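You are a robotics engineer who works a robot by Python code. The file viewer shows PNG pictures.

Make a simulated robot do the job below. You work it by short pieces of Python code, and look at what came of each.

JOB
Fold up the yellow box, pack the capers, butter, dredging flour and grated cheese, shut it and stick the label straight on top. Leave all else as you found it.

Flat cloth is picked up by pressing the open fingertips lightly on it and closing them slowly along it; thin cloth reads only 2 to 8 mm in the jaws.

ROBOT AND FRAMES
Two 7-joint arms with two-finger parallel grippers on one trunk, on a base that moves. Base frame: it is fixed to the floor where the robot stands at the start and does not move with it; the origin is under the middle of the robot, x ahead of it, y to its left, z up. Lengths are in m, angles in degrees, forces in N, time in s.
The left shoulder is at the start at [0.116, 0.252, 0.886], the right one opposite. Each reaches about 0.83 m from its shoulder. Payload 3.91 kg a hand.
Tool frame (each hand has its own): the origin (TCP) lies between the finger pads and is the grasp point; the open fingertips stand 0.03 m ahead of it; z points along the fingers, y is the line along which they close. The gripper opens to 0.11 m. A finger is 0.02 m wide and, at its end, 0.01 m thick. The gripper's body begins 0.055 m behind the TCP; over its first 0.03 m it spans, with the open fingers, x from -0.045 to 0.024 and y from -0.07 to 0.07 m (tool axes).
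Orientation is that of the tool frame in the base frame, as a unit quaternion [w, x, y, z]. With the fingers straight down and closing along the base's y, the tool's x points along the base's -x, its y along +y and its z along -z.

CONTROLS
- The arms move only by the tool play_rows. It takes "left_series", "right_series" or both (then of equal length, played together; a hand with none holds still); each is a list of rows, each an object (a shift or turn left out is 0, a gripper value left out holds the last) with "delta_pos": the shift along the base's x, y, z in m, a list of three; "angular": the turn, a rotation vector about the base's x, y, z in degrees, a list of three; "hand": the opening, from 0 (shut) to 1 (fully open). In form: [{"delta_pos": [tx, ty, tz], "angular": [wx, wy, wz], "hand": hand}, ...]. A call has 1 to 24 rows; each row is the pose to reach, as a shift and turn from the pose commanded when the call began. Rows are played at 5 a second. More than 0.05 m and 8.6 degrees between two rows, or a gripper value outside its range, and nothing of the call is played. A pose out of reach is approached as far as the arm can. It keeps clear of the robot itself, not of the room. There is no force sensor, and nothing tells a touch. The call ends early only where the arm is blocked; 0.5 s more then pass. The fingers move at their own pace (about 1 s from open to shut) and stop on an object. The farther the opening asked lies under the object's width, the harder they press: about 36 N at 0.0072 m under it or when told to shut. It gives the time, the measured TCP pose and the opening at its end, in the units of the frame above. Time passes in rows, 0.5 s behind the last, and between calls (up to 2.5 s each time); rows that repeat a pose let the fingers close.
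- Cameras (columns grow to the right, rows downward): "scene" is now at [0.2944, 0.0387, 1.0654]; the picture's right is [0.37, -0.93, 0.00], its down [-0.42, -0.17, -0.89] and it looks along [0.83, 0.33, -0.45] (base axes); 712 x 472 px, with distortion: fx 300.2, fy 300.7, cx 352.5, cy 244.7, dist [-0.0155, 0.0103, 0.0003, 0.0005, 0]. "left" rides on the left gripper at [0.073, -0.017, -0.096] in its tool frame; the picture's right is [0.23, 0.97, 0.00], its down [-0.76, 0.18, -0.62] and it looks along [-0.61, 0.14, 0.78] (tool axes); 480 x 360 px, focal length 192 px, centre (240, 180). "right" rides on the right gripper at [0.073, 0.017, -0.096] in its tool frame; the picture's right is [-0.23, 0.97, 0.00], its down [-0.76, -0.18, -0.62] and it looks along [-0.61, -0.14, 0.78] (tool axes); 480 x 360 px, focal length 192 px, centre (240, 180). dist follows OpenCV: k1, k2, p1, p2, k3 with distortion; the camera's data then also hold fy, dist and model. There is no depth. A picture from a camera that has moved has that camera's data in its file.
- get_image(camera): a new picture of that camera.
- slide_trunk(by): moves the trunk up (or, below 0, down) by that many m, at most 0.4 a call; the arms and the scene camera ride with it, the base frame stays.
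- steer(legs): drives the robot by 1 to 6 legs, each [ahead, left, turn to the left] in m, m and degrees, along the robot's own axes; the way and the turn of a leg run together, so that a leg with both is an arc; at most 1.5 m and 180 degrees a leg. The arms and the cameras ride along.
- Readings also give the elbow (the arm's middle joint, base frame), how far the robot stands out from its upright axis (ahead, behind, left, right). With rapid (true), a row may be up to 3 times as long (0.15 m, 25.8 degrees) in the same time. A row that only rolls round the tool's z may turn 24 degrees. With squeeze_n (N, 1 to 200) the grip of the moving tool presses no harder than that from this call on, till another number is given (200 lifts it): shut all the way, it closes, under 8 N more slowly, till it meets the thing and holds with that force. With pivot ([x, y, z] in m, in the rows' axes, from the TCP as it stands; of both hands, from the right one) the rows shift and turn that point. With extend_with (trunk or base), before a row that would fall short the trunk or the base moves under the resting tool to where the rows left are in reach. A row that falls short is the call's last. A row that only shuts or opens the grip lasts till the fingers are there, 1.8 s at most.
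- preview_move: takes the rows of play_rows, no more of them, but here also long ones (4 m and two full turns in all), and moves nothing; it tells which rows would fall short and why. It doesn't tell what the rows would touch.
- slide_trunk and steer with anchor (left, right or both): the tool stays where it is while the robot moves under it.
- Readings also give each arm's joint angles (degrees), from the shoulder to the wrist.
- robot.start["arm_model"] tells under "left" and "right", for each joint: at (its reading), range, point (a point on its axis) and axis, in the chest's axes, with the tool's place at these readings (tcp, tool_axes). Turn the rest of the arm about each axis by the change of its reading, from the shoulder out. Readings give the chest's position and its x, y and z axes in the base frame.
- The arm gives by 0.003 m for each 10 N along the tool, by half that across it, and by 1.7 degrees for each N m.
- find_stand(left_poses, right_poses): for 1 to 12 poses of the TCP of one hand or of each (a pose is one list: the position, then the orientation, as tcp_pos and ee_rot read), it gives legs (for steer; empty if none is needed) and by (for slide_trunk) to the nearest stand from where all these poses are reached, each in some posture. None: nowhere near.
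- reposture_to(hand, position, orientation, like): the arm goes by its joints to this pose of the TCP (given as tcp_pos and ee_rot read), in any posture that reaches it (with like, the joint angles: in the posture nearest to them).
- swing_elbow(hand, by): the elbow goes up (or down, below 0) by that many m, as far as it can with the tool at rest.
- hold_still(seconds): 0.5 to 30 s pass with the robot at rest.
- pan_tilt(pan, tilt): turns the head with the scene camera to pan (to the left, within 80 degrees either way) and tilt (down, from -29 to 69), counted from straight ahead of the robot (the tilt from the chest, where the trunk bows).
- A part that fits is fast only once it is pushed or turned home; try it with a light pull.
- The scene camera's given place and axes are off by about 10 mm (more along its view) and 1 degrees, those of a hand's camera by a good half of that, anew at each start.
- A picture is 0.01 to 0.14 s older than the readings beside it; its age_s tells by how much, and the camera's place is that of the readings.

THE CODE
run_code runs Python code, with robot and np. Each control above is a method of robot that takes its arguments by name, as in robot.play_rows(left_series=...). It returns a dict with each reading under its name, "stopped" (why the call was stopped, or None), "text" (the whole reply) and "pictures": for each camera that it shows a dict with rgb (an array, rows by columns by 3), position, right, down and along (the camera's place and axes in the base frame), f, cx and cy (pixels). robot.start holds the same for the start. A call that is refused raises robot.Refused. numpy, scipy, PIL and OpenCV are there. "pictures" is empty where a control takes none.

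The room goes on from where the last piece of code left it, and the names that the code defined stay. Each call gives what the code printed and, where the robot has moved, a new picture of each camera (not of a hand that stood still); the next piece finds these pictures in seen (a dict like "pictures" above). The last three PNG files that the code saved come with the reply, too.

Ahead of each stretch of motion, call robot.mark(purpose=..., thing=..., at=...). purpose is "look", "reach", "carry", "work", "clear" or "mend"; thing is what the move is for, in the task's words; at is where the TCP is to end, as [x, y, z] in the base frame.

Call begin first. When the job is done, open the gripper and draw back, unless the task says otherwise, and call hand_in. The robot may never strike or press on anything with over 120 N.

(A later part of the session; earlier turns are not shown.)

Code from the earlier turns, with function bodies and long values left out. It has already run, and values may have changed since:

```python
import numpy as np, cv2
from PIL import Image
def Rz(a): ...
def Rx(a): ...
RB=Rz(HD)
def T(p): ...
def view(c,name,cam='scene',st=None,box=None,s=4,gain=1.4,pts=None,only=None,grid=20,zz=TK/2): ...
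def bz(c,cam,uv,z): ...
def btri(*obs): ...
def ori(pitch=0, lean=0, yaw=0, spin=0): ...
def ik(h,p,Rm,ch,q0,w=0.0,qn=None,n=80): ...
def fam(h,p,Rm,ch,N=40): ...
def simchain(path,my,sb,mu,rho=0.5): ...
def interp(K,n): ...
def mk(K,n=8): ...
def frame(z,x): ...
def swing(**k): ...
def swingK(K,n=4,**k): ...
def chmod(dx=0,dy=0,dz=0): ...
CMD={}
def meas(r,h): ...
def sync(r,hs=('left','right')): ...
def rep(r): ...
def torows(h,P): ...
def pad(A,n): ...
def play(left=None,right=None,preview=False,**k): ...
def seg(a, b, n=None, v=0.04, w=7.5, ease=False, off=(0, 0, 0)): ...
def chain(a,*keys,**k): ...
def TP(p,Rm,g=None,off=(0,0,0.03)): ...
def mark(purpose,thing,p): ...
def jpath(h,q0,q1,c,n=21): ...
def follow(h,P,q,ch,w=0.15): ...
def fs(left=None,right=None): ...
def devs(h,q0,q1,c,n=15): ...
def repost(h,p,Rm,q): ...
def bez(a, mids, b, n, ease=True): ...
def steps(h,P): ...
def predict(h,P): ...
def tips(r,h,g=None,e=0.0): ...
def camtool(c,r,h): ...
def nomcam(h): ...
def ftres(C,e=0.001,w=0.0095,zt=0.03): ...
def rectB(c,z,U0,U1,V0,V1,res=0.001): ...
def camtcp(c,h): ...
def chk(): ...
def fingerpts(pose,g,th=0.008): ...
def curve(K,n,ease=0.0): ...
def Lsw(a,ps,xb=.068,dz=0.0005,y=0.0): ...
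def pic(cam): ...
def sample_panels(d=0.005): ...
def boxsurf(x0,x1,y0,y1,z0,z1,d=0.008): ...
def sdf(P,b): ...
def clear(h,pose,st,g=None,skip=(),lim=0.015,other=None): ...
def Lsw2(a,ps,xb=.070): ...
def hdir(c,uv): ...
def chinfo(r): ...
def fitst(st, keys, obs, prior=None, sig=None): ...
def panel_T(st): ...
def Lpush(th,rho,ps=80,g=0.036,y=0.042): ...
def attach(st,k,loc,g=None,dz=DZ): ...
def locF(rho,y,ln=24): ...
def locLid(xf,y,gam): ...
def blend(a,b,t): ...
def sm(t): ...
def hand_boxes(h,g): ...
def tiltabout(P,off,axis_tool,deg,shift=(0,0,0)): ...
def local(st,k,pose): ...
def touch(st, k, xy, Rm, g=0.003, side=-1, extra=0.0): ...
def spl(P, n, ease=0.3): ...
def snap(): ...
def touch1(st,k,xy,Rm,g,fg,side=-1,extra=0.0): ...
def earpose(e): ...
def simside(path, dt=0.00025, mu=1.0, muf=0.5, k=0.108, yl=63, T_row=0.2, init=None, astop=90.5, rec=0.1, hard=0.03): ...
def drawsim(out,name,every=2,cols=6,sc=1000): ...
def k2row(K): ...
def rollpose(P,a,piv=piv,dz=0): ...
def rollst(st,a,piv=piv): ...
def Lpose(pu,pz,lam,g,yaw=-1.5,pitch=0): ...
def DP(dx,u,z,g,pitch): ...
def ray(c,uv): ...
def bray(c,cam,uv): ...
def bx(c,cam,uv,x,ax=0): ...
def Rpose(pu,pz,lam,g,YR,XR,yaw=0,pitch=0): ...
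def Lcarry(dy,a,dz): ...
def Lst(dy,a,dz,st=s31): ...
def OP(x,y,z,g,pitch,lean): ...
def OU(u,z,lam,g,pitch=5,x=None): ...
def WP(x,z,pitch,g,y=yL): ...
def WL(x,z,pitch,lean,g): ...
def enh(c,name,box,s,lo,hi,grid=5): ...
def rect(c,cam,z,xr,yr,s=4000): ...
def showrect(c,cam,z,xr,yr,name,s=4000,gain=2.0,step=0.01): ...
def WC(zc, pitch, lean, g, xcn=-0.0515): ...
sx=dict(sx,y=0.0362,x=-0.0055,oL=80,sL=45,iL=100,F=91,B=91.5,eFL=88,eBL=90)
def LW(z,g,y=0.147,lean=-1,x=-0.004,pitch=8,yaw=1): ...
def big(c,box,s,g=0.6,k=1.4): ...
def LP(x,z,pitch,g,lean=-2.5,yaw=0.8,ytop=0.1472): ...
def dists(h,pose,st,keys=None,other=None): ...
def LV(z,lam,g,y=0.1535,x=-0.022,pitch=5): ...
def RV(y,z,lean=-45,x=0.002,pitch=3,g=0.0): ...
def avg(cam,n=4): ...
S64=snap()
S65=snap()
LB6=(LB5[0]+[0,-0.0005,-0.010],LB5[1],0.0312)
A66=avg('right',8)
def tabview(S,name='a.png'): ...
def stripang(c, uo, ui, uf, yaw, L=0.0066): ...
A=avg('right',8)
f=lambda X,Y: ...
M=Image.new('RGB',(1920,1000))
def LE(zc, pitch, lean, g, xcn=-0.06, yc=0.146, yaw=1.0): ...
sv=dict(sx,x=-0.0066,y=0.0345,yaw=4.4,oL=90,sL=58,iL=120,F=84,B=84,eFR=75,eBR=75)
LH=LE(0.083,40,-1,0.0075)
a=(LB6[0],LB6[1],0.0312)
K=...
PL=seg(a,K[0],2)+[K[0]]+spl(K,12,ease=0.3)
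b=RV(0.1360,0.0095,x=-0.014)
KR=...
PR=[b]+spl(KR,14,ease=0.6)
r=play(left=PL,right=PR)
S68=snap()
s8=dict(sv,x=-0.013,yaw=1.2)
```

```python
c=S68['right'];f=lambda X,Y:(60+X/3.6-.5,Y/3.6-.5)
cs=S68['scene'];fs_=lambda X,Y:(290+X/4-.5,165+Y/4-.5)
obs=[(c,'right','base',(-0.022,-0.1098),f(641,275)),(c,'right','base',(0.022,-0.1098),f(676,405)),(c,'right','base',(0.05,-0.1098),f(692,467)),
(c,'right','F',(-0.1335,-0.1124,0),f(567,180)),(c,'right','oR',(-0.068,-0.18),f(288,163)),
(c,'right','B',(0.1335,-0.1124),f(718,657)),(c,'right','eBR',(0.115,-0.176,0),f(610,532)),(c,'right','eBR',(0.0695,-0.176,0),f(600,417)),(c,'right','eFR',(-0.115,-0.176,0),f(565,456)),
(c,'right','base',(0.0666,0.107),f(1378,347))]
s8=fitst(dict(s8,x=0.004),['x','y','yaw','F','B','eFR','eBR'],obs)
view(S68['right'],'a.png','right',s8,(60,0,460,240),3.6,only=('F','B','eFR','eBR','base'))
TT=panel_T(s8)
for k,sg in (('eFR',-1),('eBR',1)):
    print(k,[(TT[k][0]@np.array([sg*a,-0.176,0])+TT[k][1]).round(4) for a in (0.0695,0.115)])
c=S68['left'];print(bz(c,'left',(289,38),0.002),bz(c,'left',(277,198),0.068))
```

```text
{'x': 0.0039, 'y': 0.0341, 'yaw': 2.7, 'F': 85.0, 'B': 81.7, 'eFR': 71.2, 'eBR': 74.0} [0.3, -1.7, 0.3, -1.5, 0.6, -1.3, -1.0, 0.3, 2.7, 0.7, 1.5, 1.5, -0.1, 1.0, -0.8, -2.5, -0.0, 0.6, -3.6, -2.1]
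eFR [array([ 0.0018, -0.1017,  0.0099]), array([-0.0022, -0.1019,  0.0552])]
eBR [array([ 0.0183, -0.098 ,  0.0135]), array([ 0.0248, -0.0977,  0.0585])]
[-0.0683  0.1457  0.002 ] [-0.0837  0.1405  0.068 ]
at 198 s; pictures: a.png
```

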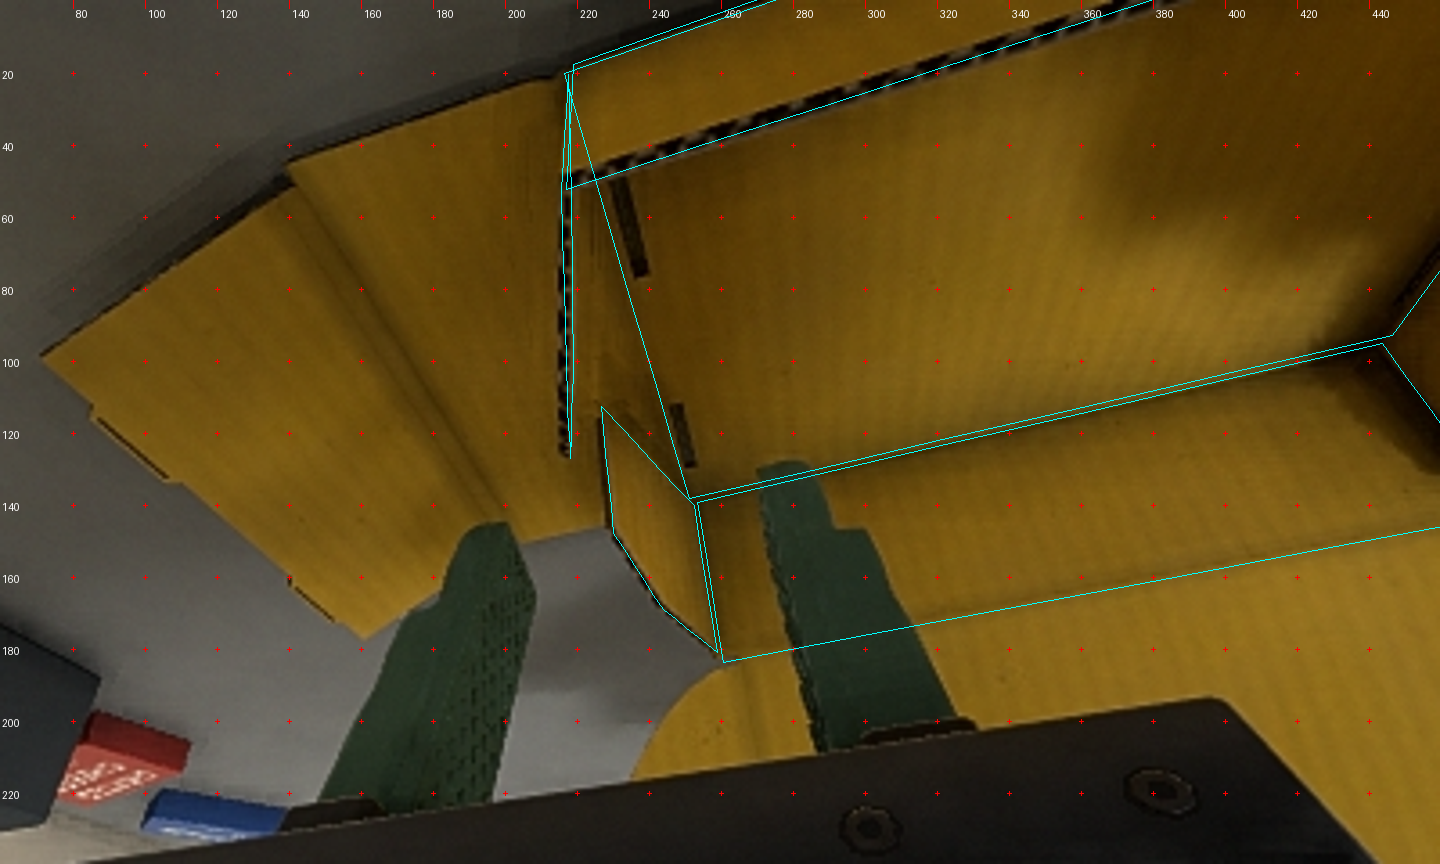

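```python
a=(CMD['right'][0],CMD['right'][1],0.05)
def RE(z,g,x=0.0125,y=-0.0785,pitch=20): return TP([x,y,z],ori(pitch,0,2.3,0),g)
P1=spl([a,RE(0.06,0.064,x=0.0,y=-0.081),RE(0.020,0.060,y=-0.081)],6,ease=0.5)
for p in P1[2:]: print(clear('right',p,s8,lim=0.008))
P2=[RE(0.020,0.03,y=-0.0795),RE(0.020,0.0),RE(0.020,0.0),RE(0.020,0.0)]
mark('mend','right ears of the yellow box',P2[-1][0])
r=play(right=P1+P2,squeeze_n=20)
S69=snap()
view(S69['right'],'a.png','right',dict(s8,eFR=90,eBR=90),(120,0,380,240),4.5,only=('F','eFR','eBR'))
```

```text
t 201.9 stopped None
  left tcp [-0.0107  0.1458  0.0572] tip [0.0087 0.1467 0.0343] err mm [-2.9 -0.6  2.2] deg [-0.1 -0.3  0.7] gap 0.0089 
     q [68.9, 20.6, -86.7, 113.2, 10.8, -93.8, 86.9] elbow [-0.16  0.45  0.2 ]
  right tcp [ 0.0053 -0.0778  0.0489] tip [ 0.0156 -0.0774  0.0207] err mm [3.1 1.1 0.7] deg [-0.   0.1 -0.3] gap 0.0028 
     q [94.4, 44.6, -105.9, 117.1, -132.9, 69.0, -95.8] elbow [-0.14 -0.36  0.33]
at 202 s; pictures: scene, right, a.png
```

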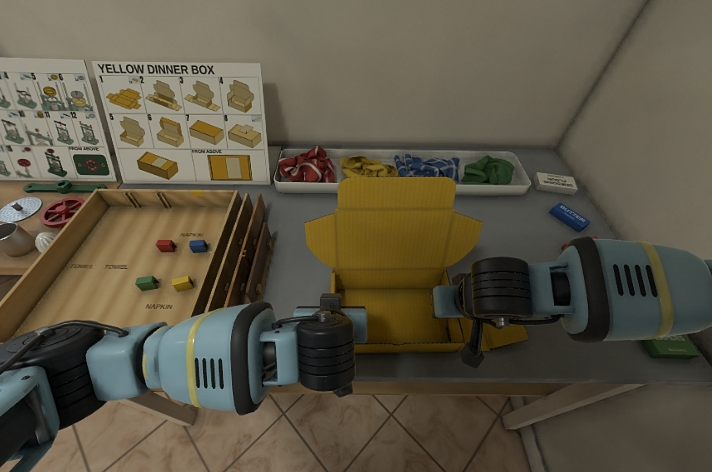

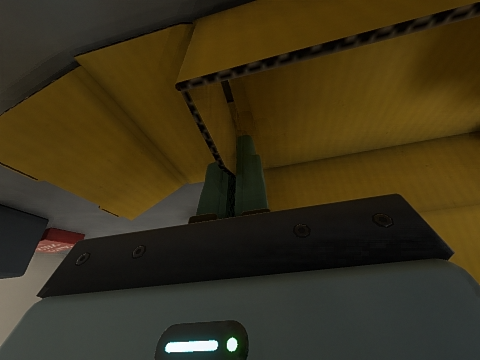

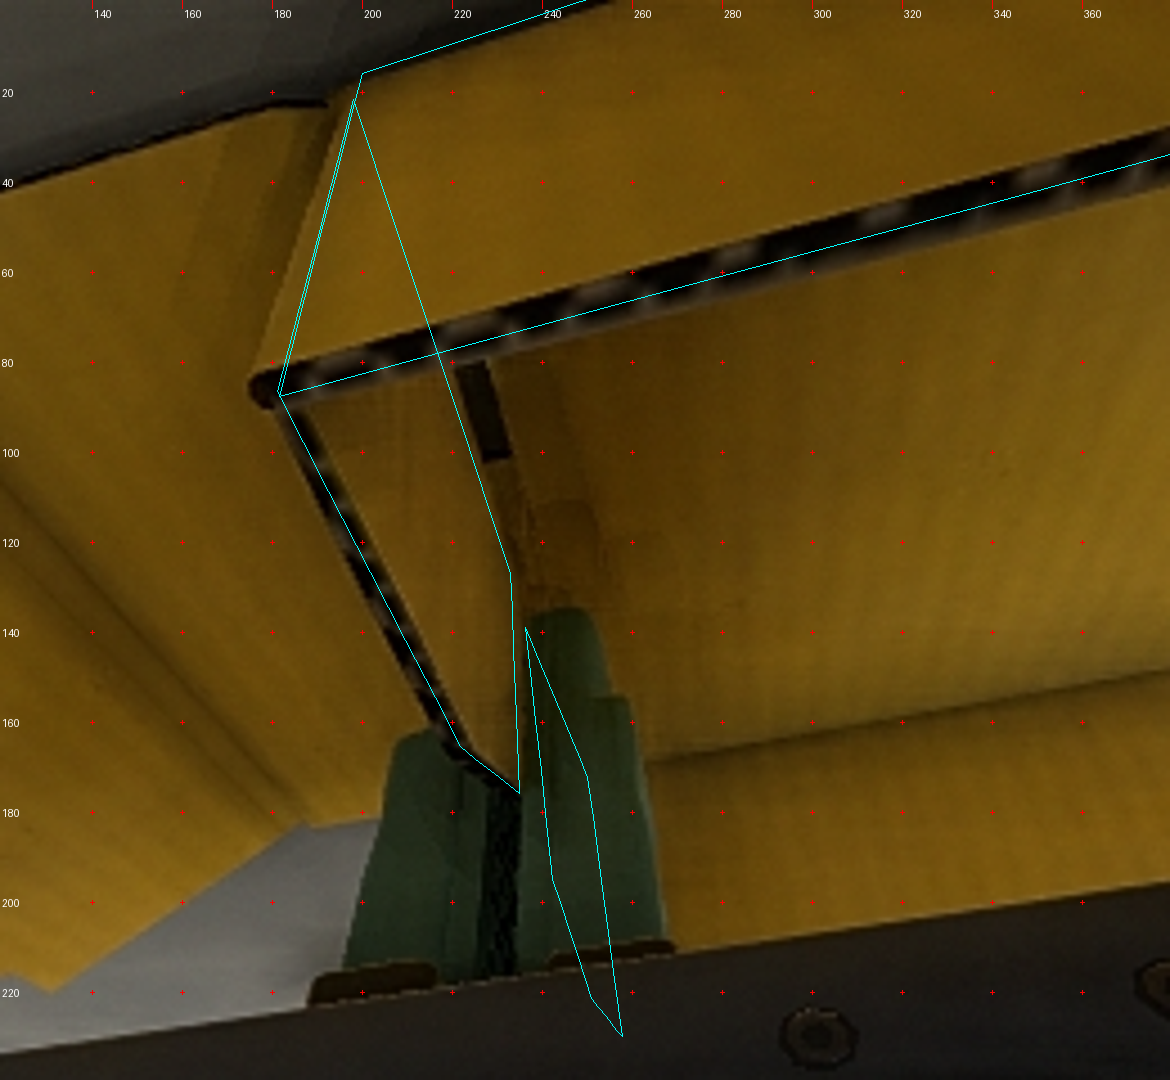

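```python
PR=seg(RE(0.020,0.0),RE(0.0015,0.0,x=0.0115),6)
r=play(right=PR)
S70=snap()
s9=dict(s8,eFR=90,eBR=90,F=90,B=90)
view(S70['right'],'a.png','right',s9,(120,0,480,240),3.5,only=('F','eFR','B','base'))
view(S70['scene'],'c.png','scene',s9,(290,165,560,375),4)
big(S70['left'],(200,20,320,270),5,k=1.5).save('b.png')
```

```text
t 203.5 stopped None
  left tcp [-0.0106  0.1459  0.0572] tip [0.0088 0.1468 0.0343] err mm [-2.8 -0.5  2.2] deg [-0.2 -0.3  0.8] gap 0.0089 
     q [68.9, 20.6, -86.7, 112.9, 10.8, -93.5, 86.8] elbow [-0.16  0.45  0.2 ]
  right tcp [ 0.0038 -0.0764  0.0455] tip [ 0.0145 -0.076   0.0175] err mm [ 2.5  2.5 15.8] deg [ 0.1 -0.9 -0.1] gap 0.0028 
     q [93.6, 44.5, -105.9, 116.9, -134.6, 68.6, -95.2] elbow [-0.14 -0.36  0.33]
at 204 s; pictures: scene, right, a.png, c.png, b.png
```

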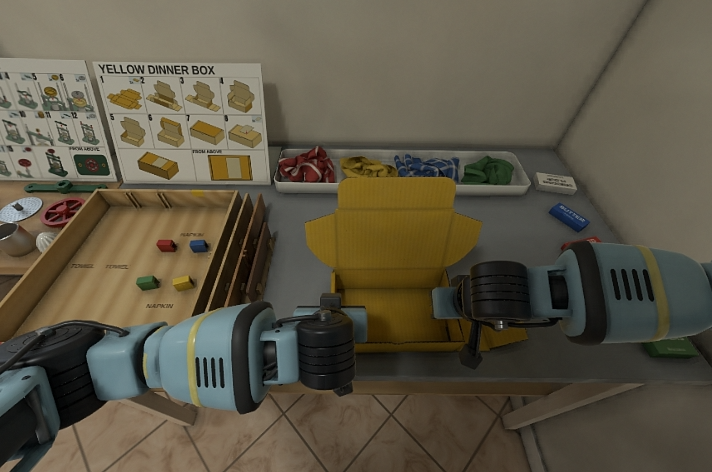

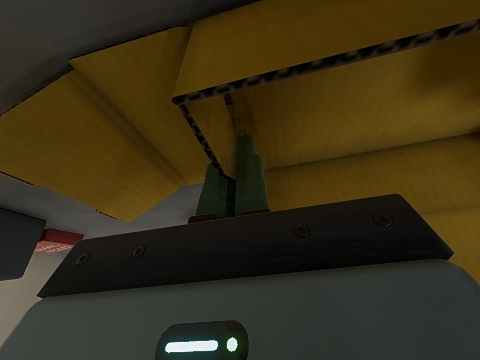

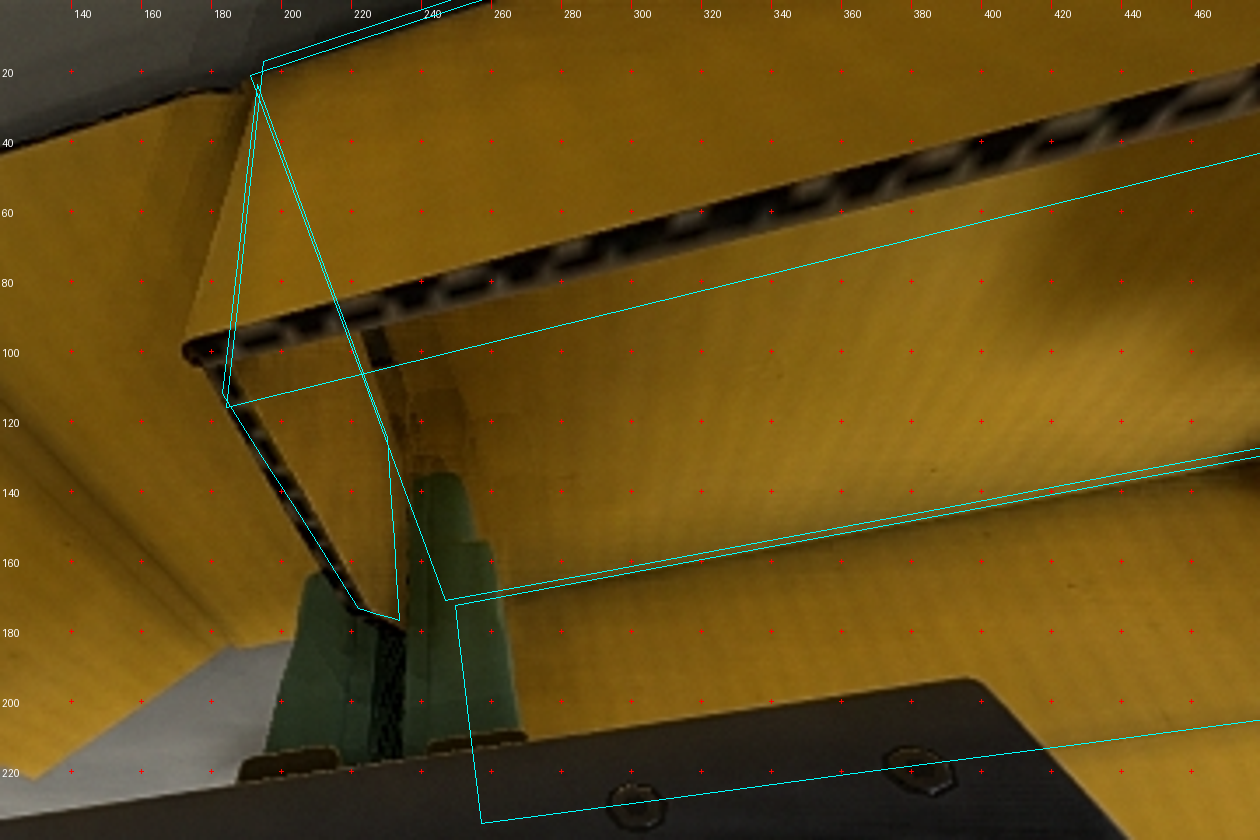

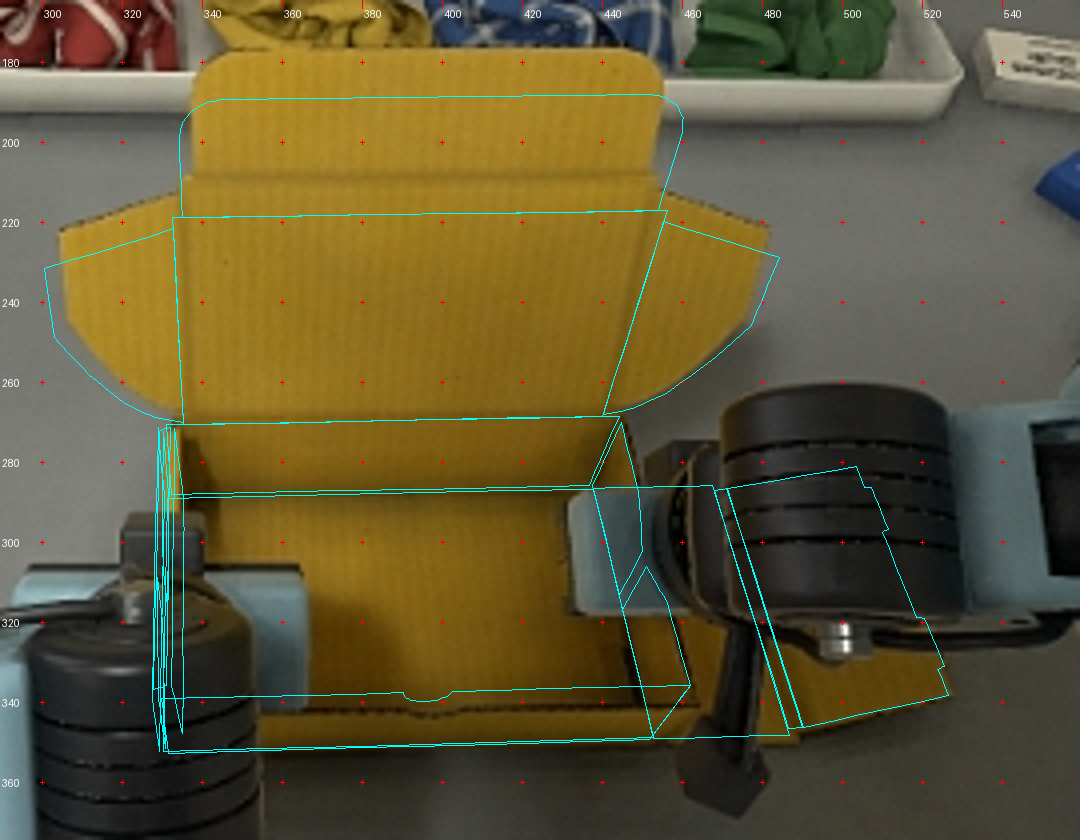

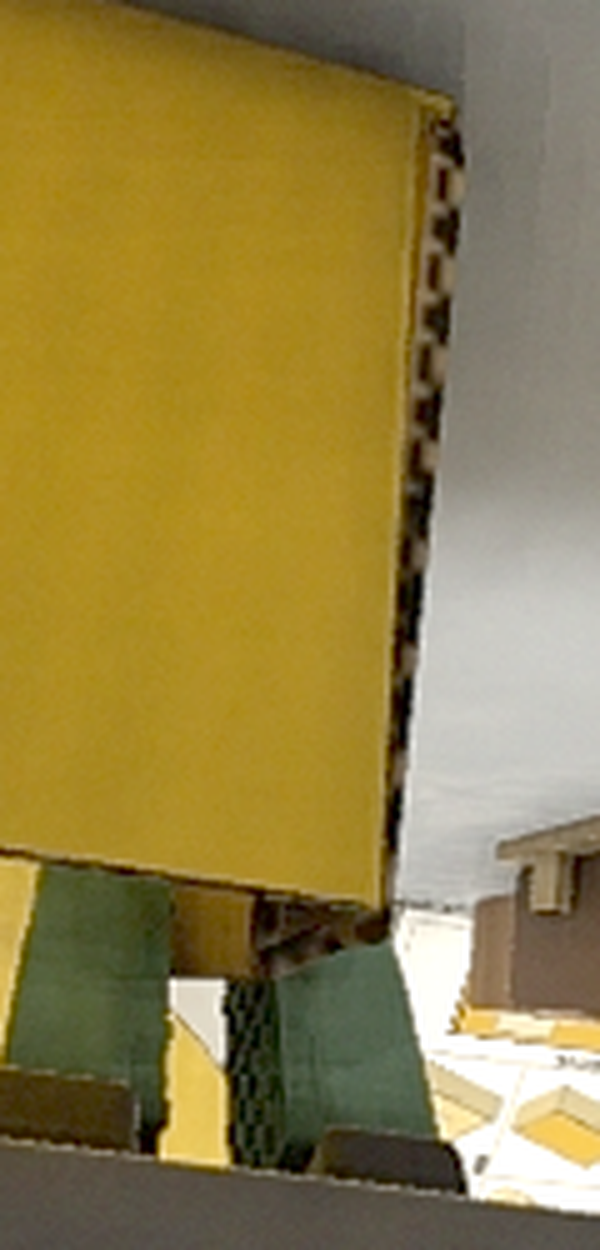

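```python
LH2=(LH[0]+[0,0,0.002],LH[1],0.0115)
r=play(left=[LH2,LH2])
S71=snap()
view(S71['scene'],'c.png','scene',s9,(290,165,560,375),4)
view(S71['right'],'a.png','right',s9,(120,0,480,240),3.5,only=('F','eFR','B','base'))
```

```text
t 204.2 stopped None
  left tcp [-0.0098  0.1462  0.0554] tip [0.0096 0.1475 0.0326] err mm [-2.  -0.2 -1.6] deg [ 0.7 -0.4  0.8] gap 0.0123 
     q [69.0, 20.3, -87.1, 112.7, 10.6, -94.1, 86.6] elbow [-0.16  0.44  0.2 ]
  right tcp [ 0.0049 -0.0779  0.0414] tip [ 0.0152 -0.0774  0.0133] err mm [ 3.6  1.  11.7] deg [ 0.2 -0.2 -0.1] gap 0.0028 
     q [93.4, 44.3, -106.0, 116.3, -134.1, 68.2, -95.6] elbow [-0.14 -0.36  0.33]
at 204 s; pictures: scene, right, left, c.png, a.png
```

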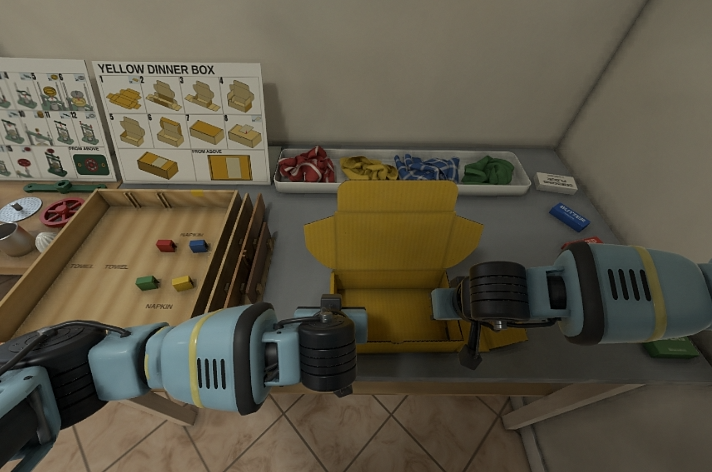

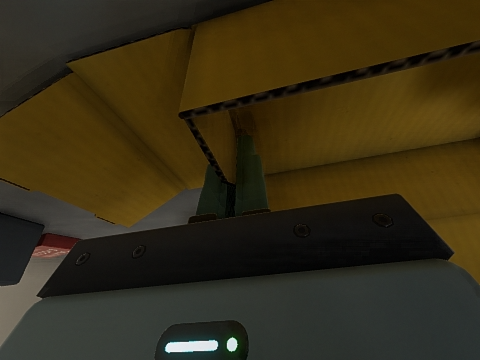

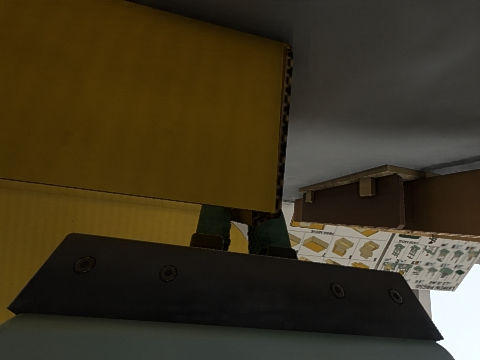

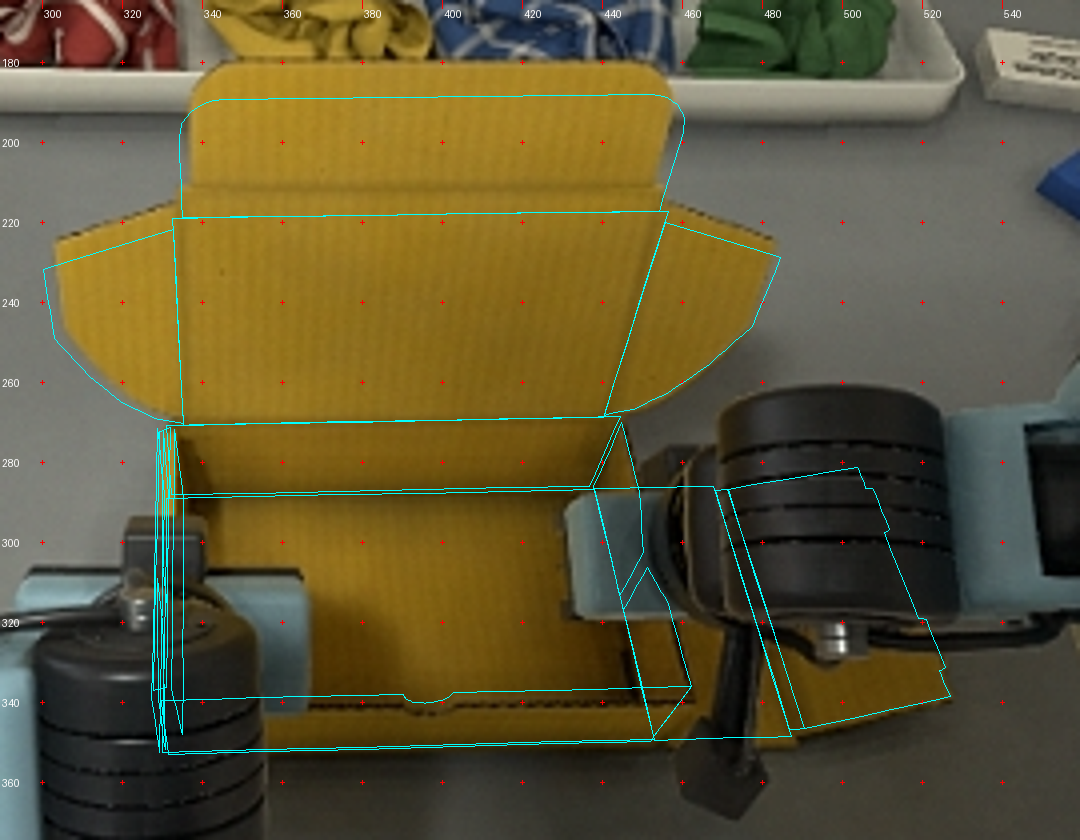

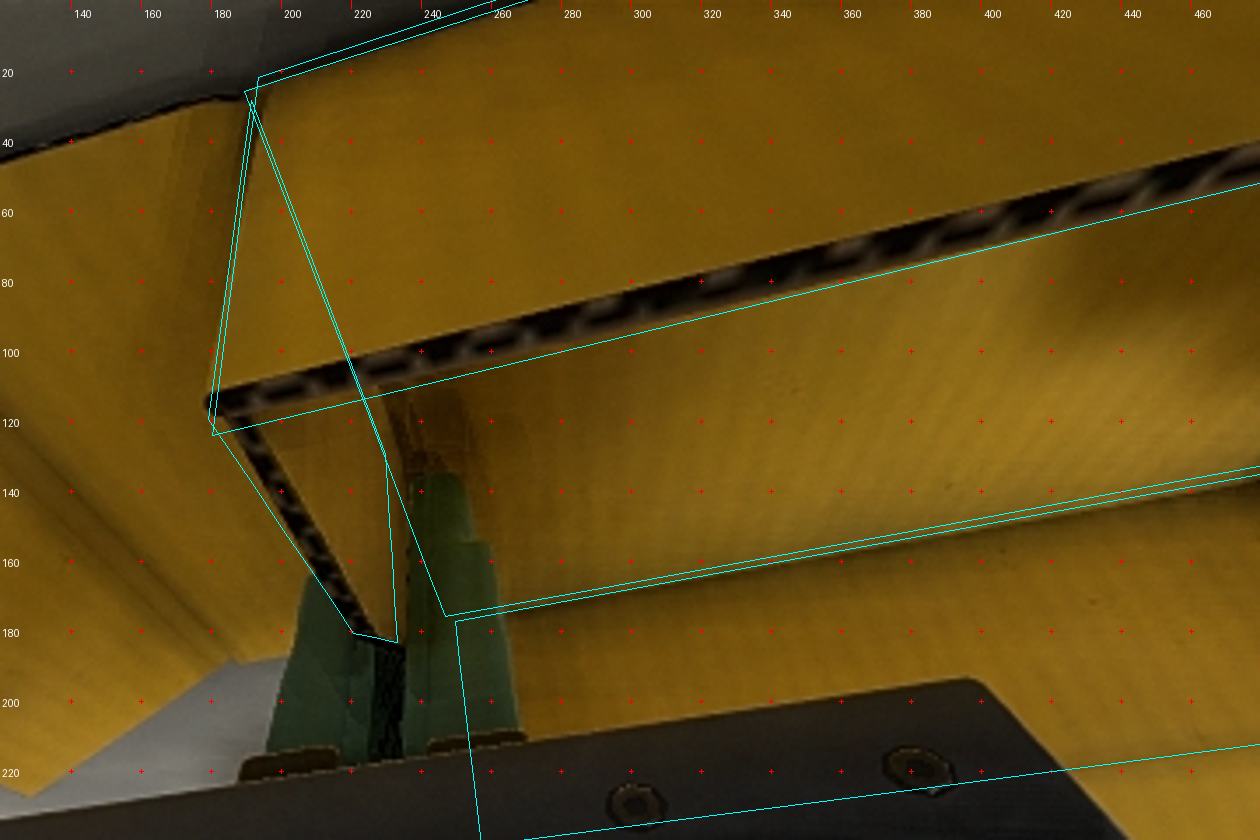

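```python
PR=seg(RE(0.0015,0.0,x=0.0115),RE(-0.0055,0.0,x=0.0115),4)
r=play(right=PR)
S72=snap()
view(S72['scene'],'c.png','scene',s9,(290,165,560,375),4)
view(S72['right'],'a.png','right',s9,(120,0,480,240),3.5,only=('F','eFR','B','base'))
```

```text
t 205.2 stopped None
  left tcp [-0.0095  0.1463  0.0559] tip [0.01   0.1475 0.0331] err mm [-1.7 -0.1 -1.1] deg [ 0.7 -0.5  0.6] gap 0.0122 
     q [69.0, 20.3, -87.1, 112.6, 10.6, -94.1, 86.5] elbow [-0.16  0.44  0.2 ]
  right tcp [ 0.005  -0.0773  0.0368] tip [ 0.0154 -0.0769  0.0086] err mm [ 3.8  1.6 14.1] deg [ 0.  -0.2 -0.3] gap 0.0025 
     q [92.7, 44.0, -106.2, 115.8, -135.0, 67.9, -95.2] elbow [-0.14 -0.35  0.33]
at 205 s; pictures: scene, right, c.png, a.png
```

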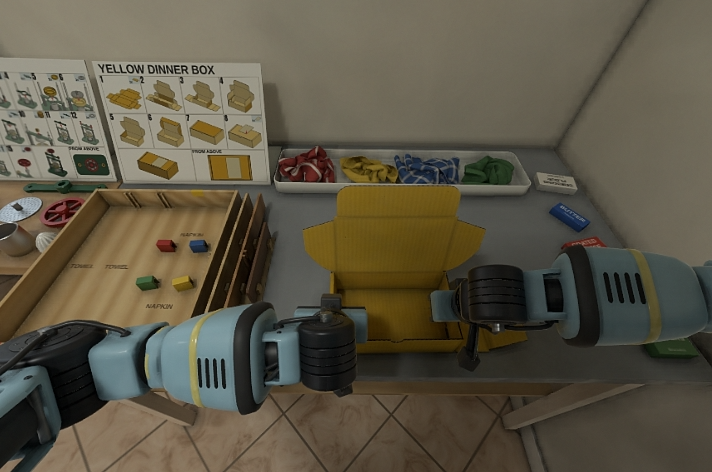

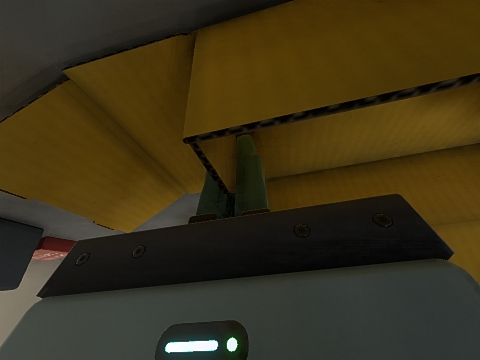

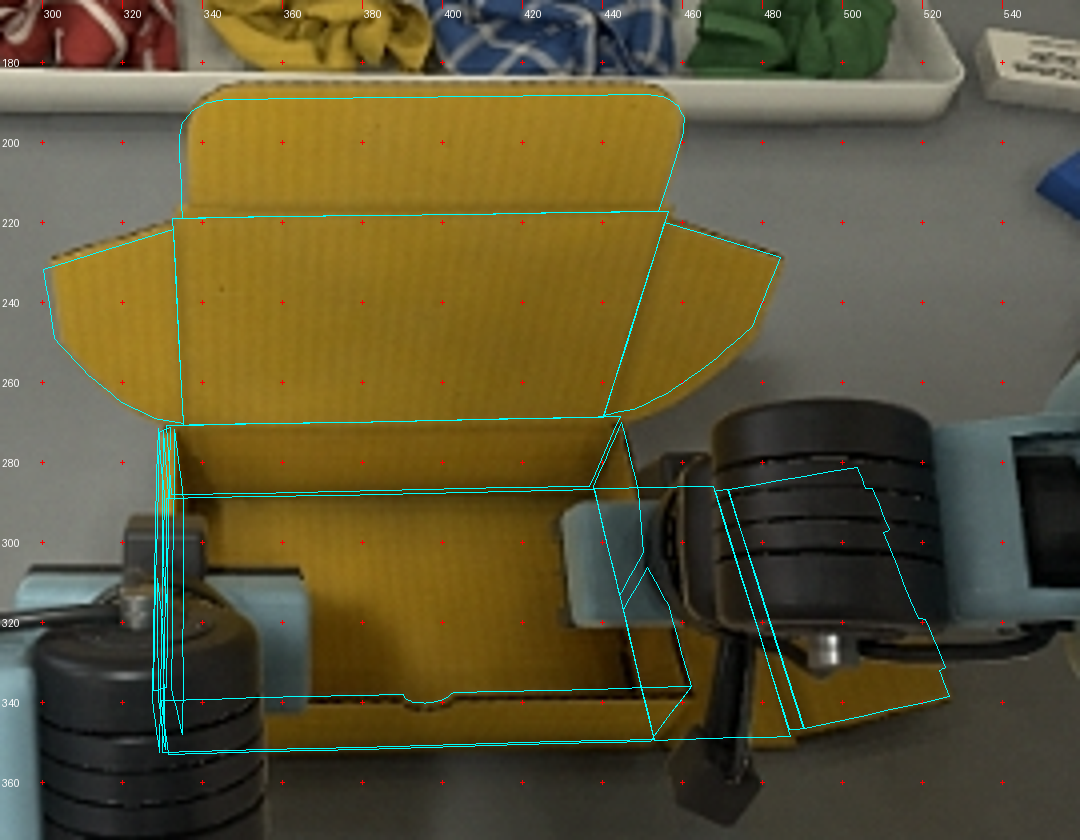

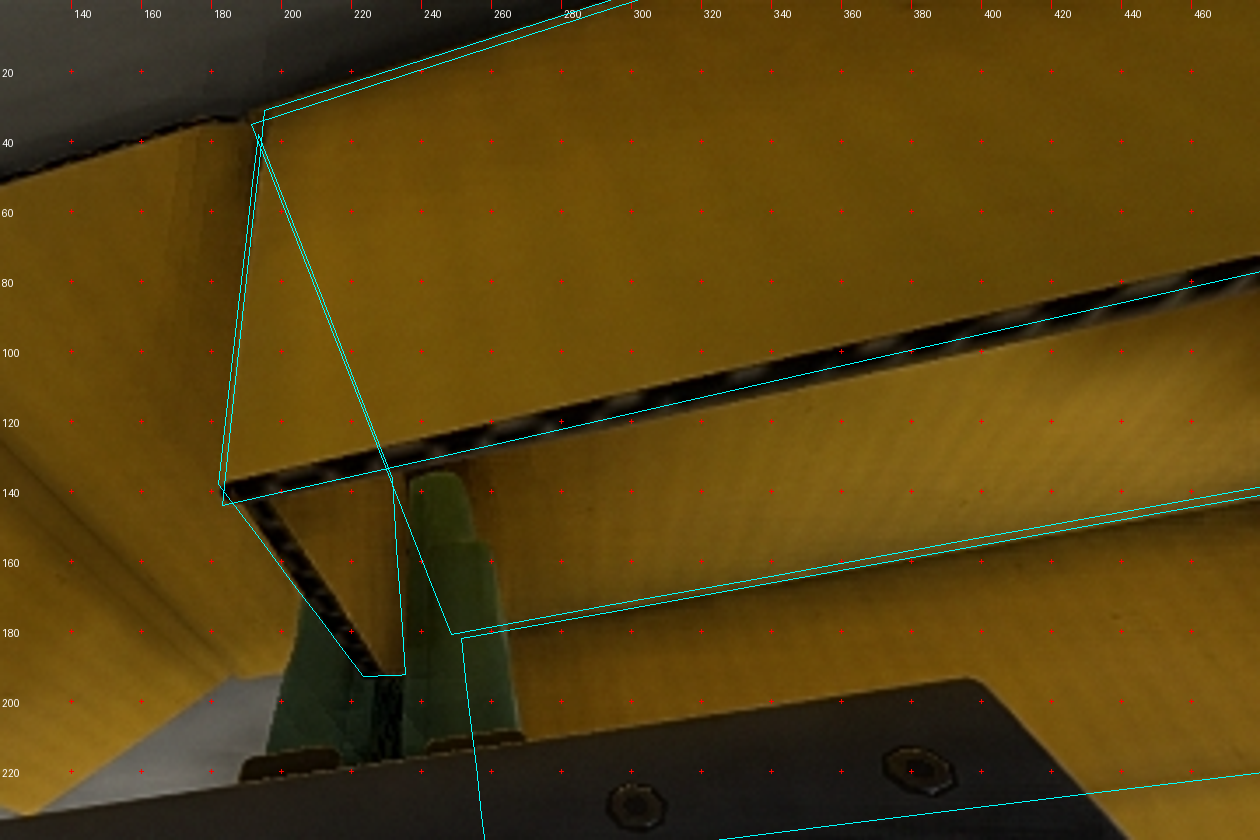

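```python
Lc=(LH2[0],LH2[1],0.0);Lo=(LH2[0],LH2[1],0.0115)
x1=0.0105
PL=[Lc]*8+[Lo]*8
PR=[RE(0.0,0.0,x=0.0115),RE(0.0055,0.0,x=0.0115),RE(0.0065,0.0,x=0.0115),RE(0.009,0.0075,x=0.0115),RE(0.0175,0.0075,x=x1),RE(0.0175,0.0,x=x1),RE(0.0175,0.0,x=x1),RE(0.0172,0.0,x=x1),RE(0.0165,0.0,x=x1)]
PR+=seg(PR[-1],RE(-0.001,0.0,x=x1),6)+[RE(-0.001,0.0,x=x1)]
r=play(left=PL,right=PR,squeeze_n=13)
S73=snap()
view(S73['scene'],'c.png','scene',s9,(290,165,560,375),4)
big(S73['left'],(200,20,320,270),5,k=1.5).save('b.png')
```

```text
t 209.5 stopped None
  left tcp [-0.0105  0.1468  0.0545] tip [0.0089 0.1479 0.0317] err mm [-2.7  0.4 -2.5] deg [ 0.5 -0.4  0.6] gap 0.0122 
     q [68.9, 20.5, -87.0, 112.9, 10.5, -93.9, 86.5] elbow [-0.17  0.44  0.2 ]
  right tcp [ 0.0035 -0.0775  0.0378] tip [ 0.0138 -0.0769  0.0096] err mm [ 3.3  1.4 10.6] deg [ 0.4 -0.2 -0.1] gap 0.0027 
     q [93.7, 44.0, -107.1, 116.1, -134.5, 67.4, -94.9] elbow [-0.14 -0.36  0.33]
at 209 s; pictures: scene, c.png, b.png
```

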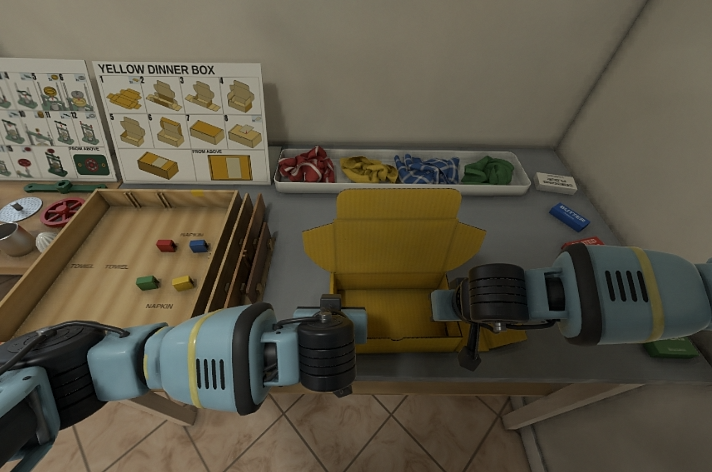

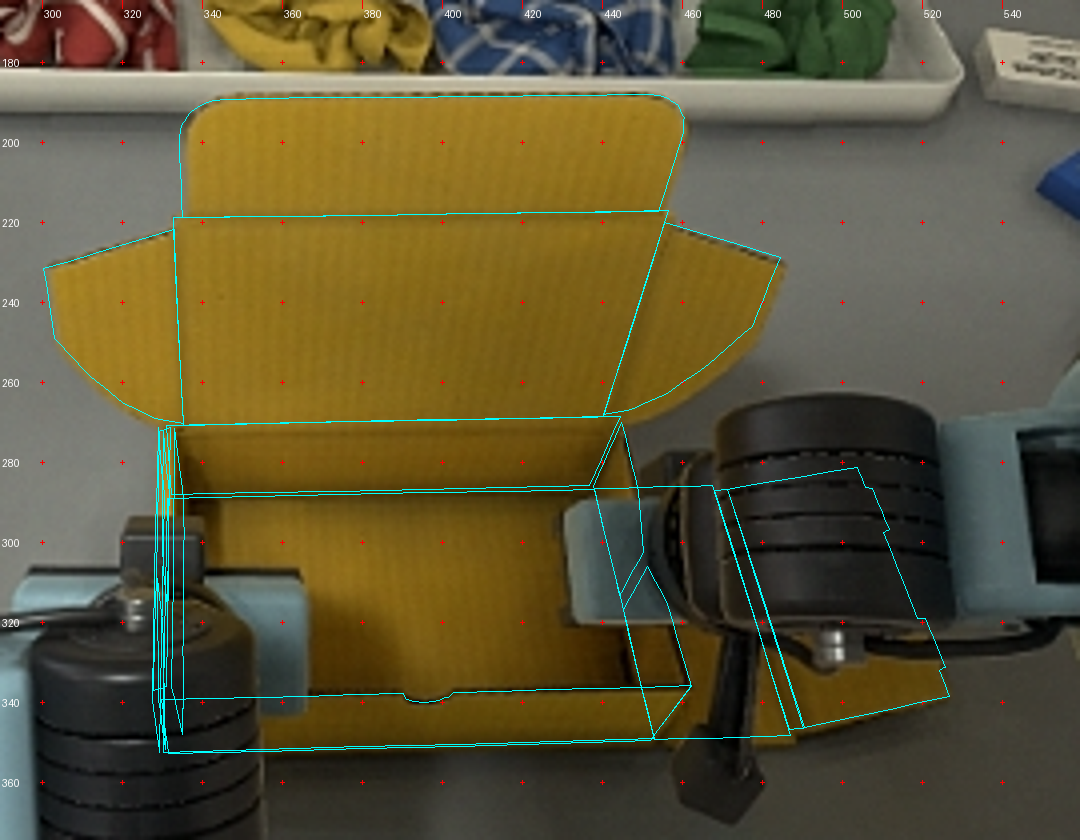

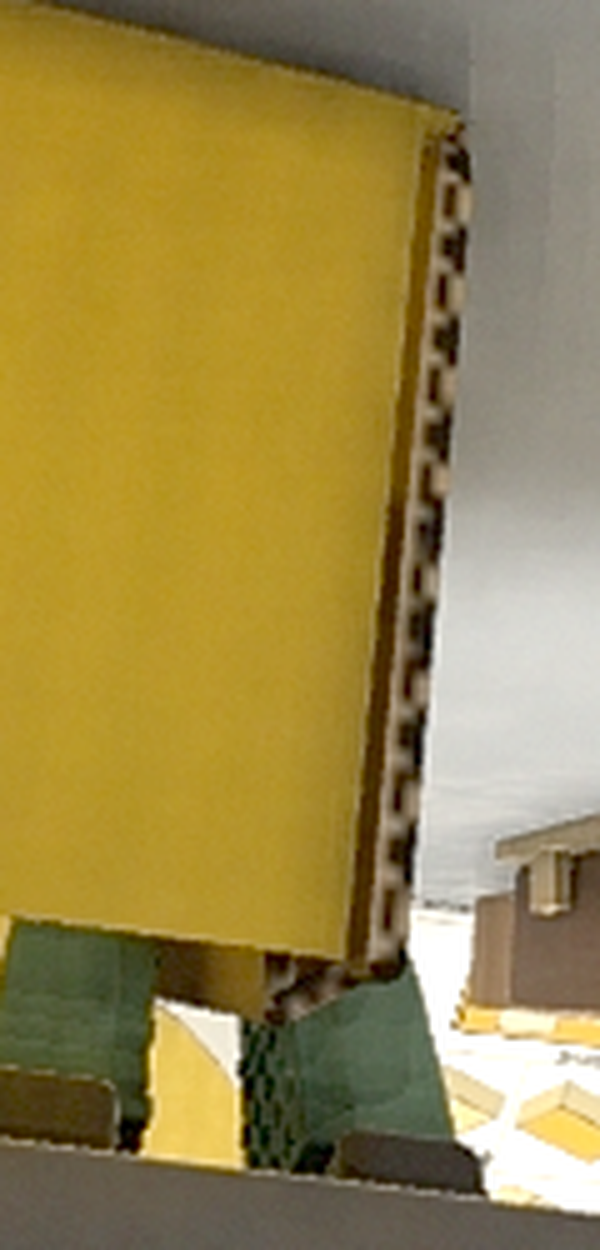

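```python
K=[LE(0.083,42,-2.0,0.0,xcn=-0.055,yc=0.1456,yaw=1.5),LE(0.080,44,-2.5,0.0,xcn=-0.052,yc=0.1470,yaw=1.5),LE(0.076,44,-2.7,0.0,xcn=-0.052,yc=0.1473,yaw=1.5),LE(0.058,44,-4.5,0.0,xcn=-0.052,yc=0.1470,yaw=1.5)]
PL=[K[0],K[0],K[1],K[2]]+seg(K[2],K[3],7)
s9.update(x=0.0039,y=0.0341,yaw=2.3,oL=90)
print(clear('left',LE(0.068,40,-4.5,0.015,xcn=-0.052,yc=0.147,yaw=1.5),s9))
mark('work','left inner wall of the yellow box',PL[-1][0])
r=play(left=PL,squeeze_n=7)
S74=snap()
big(S74['left'],(230,150,330,300),8,g=0.55,k=1.4).save('b.png')
```

```text
base:f-tip:7 F:rail:6 eFL:rail:2 eBL:f-tip:2 oL:rail:-2 sL:rail:-5 iL:rail:-5 table:f-tip:10
t 212.3 stopped None
  left tcp [0.0003 0.1479 0.045 ] tip [0.0208 0.1499 0.0232] err mm [-1.7 -2.3 11.2] deg [-0.8  0.8  0. ] gap 0.0123 
     q [69.2, 19.6, -89.0, 109.4, 7.4, -92.5, 86.3] elbow [-0.16  0.44  0.2 ]
  right tcp [ 0.0055 -0.0761  0.0387] tip [ 0.016  -0.0759  0.0106] err mm [ 5.3  2.8 11.5] deg [-0.  -0.5 -0.8] gap 0.0027 
     q [93.5, 43.6, -107.0, 115.6, -134.7, 67.8, -94.5] elbow [-0.14 -0.35  0.33]
at 212 s; pictures: scene, left, b.png
```

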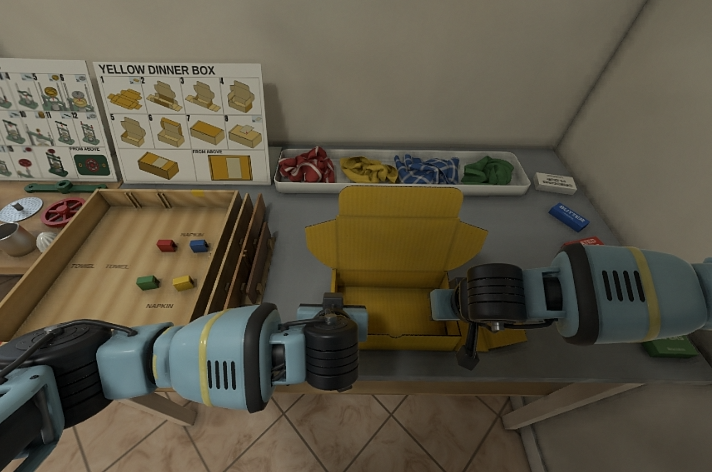

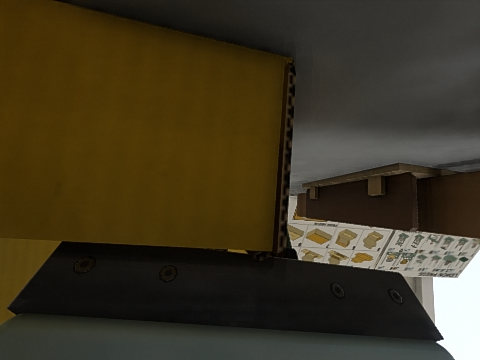

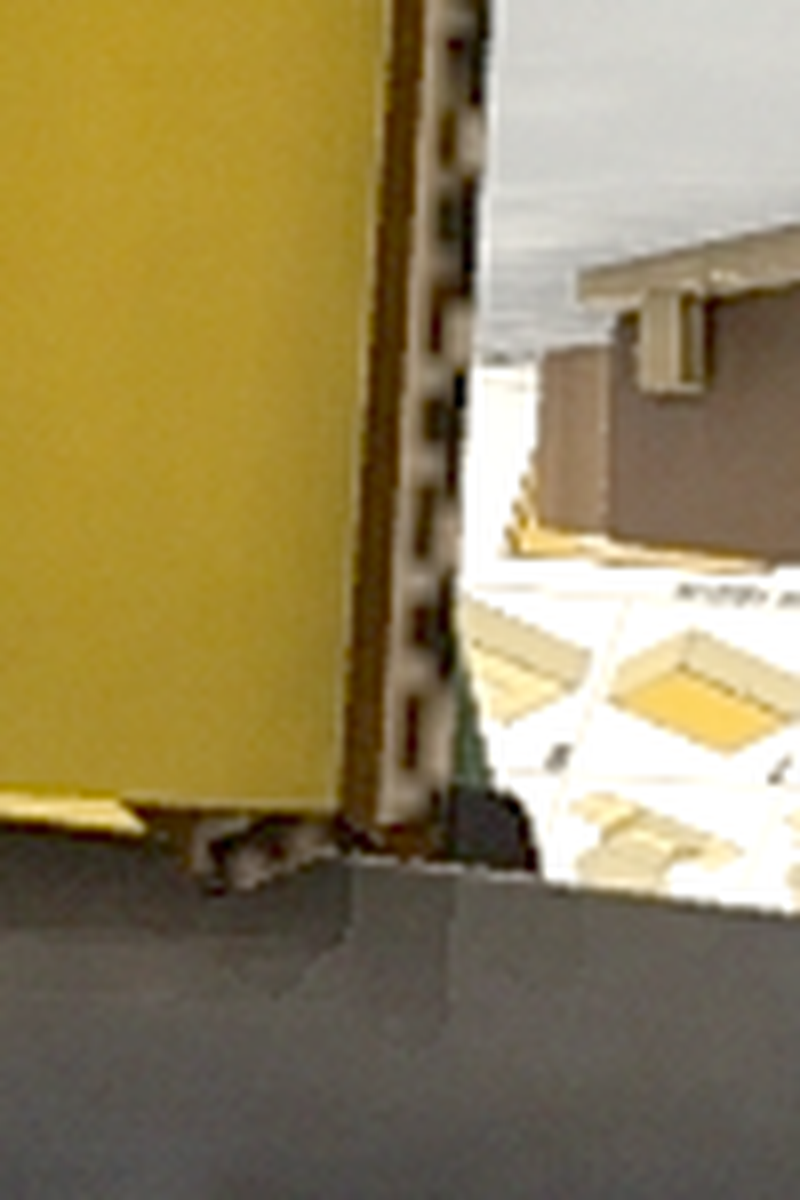

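```python
k=LE(0.058,44,-5.5,0.0156,xcn=-0.052,yc=0.1466,yaw=1.5)
r=play(left=[k,k,k])
S75=snap()
M=Image.new('RGB',(1600,1200));M.paste(big(S74['left'],(230,150,330,300),8,g=0.55,k=1.4),(0,0));M.paste(big(S75['left'],(230,150,330,300),8,g=0.55,k=1.4),(800,0));M.save('b.png')
print([k for k in r if k not in ('stopped','text','t','pictures') and not k.startswith(('left','right'))])
```

```text
t 213.1 stopped None
  left tcp [-0.0001  0.1486  0.0452] tip [0.0202 0.1511 0.0232] err mm [-2.  -1.8 11.3] deg [-0.5  1.3  0.3] gap 0.0156 
     q [69.3, 19.1, -89.1, 108.9, 7.9, -93.6, 85.6] elbow [-0.16  0.44  0.2 ]
  right tcp [ 0.0055 -0.0761  0.0386] tip [ 0.016  -0.0759  0.0105] err mm [ 5.3  2.8 11.4] deg [-0.  -0.5 -0.8] gap 0.0027 
     q [93.6, 43.7, -107.0, 115.7, -134.8, 67.8, -94.4] elbow [-0.14 -0.35  0.33]
['trunk travel left (down, up)', 'robot x, y, heading', 'stands out', 'chest position', 'chest axes', 'head pan, tilt']
at 213 s; pictures: scene, left, b.png
```

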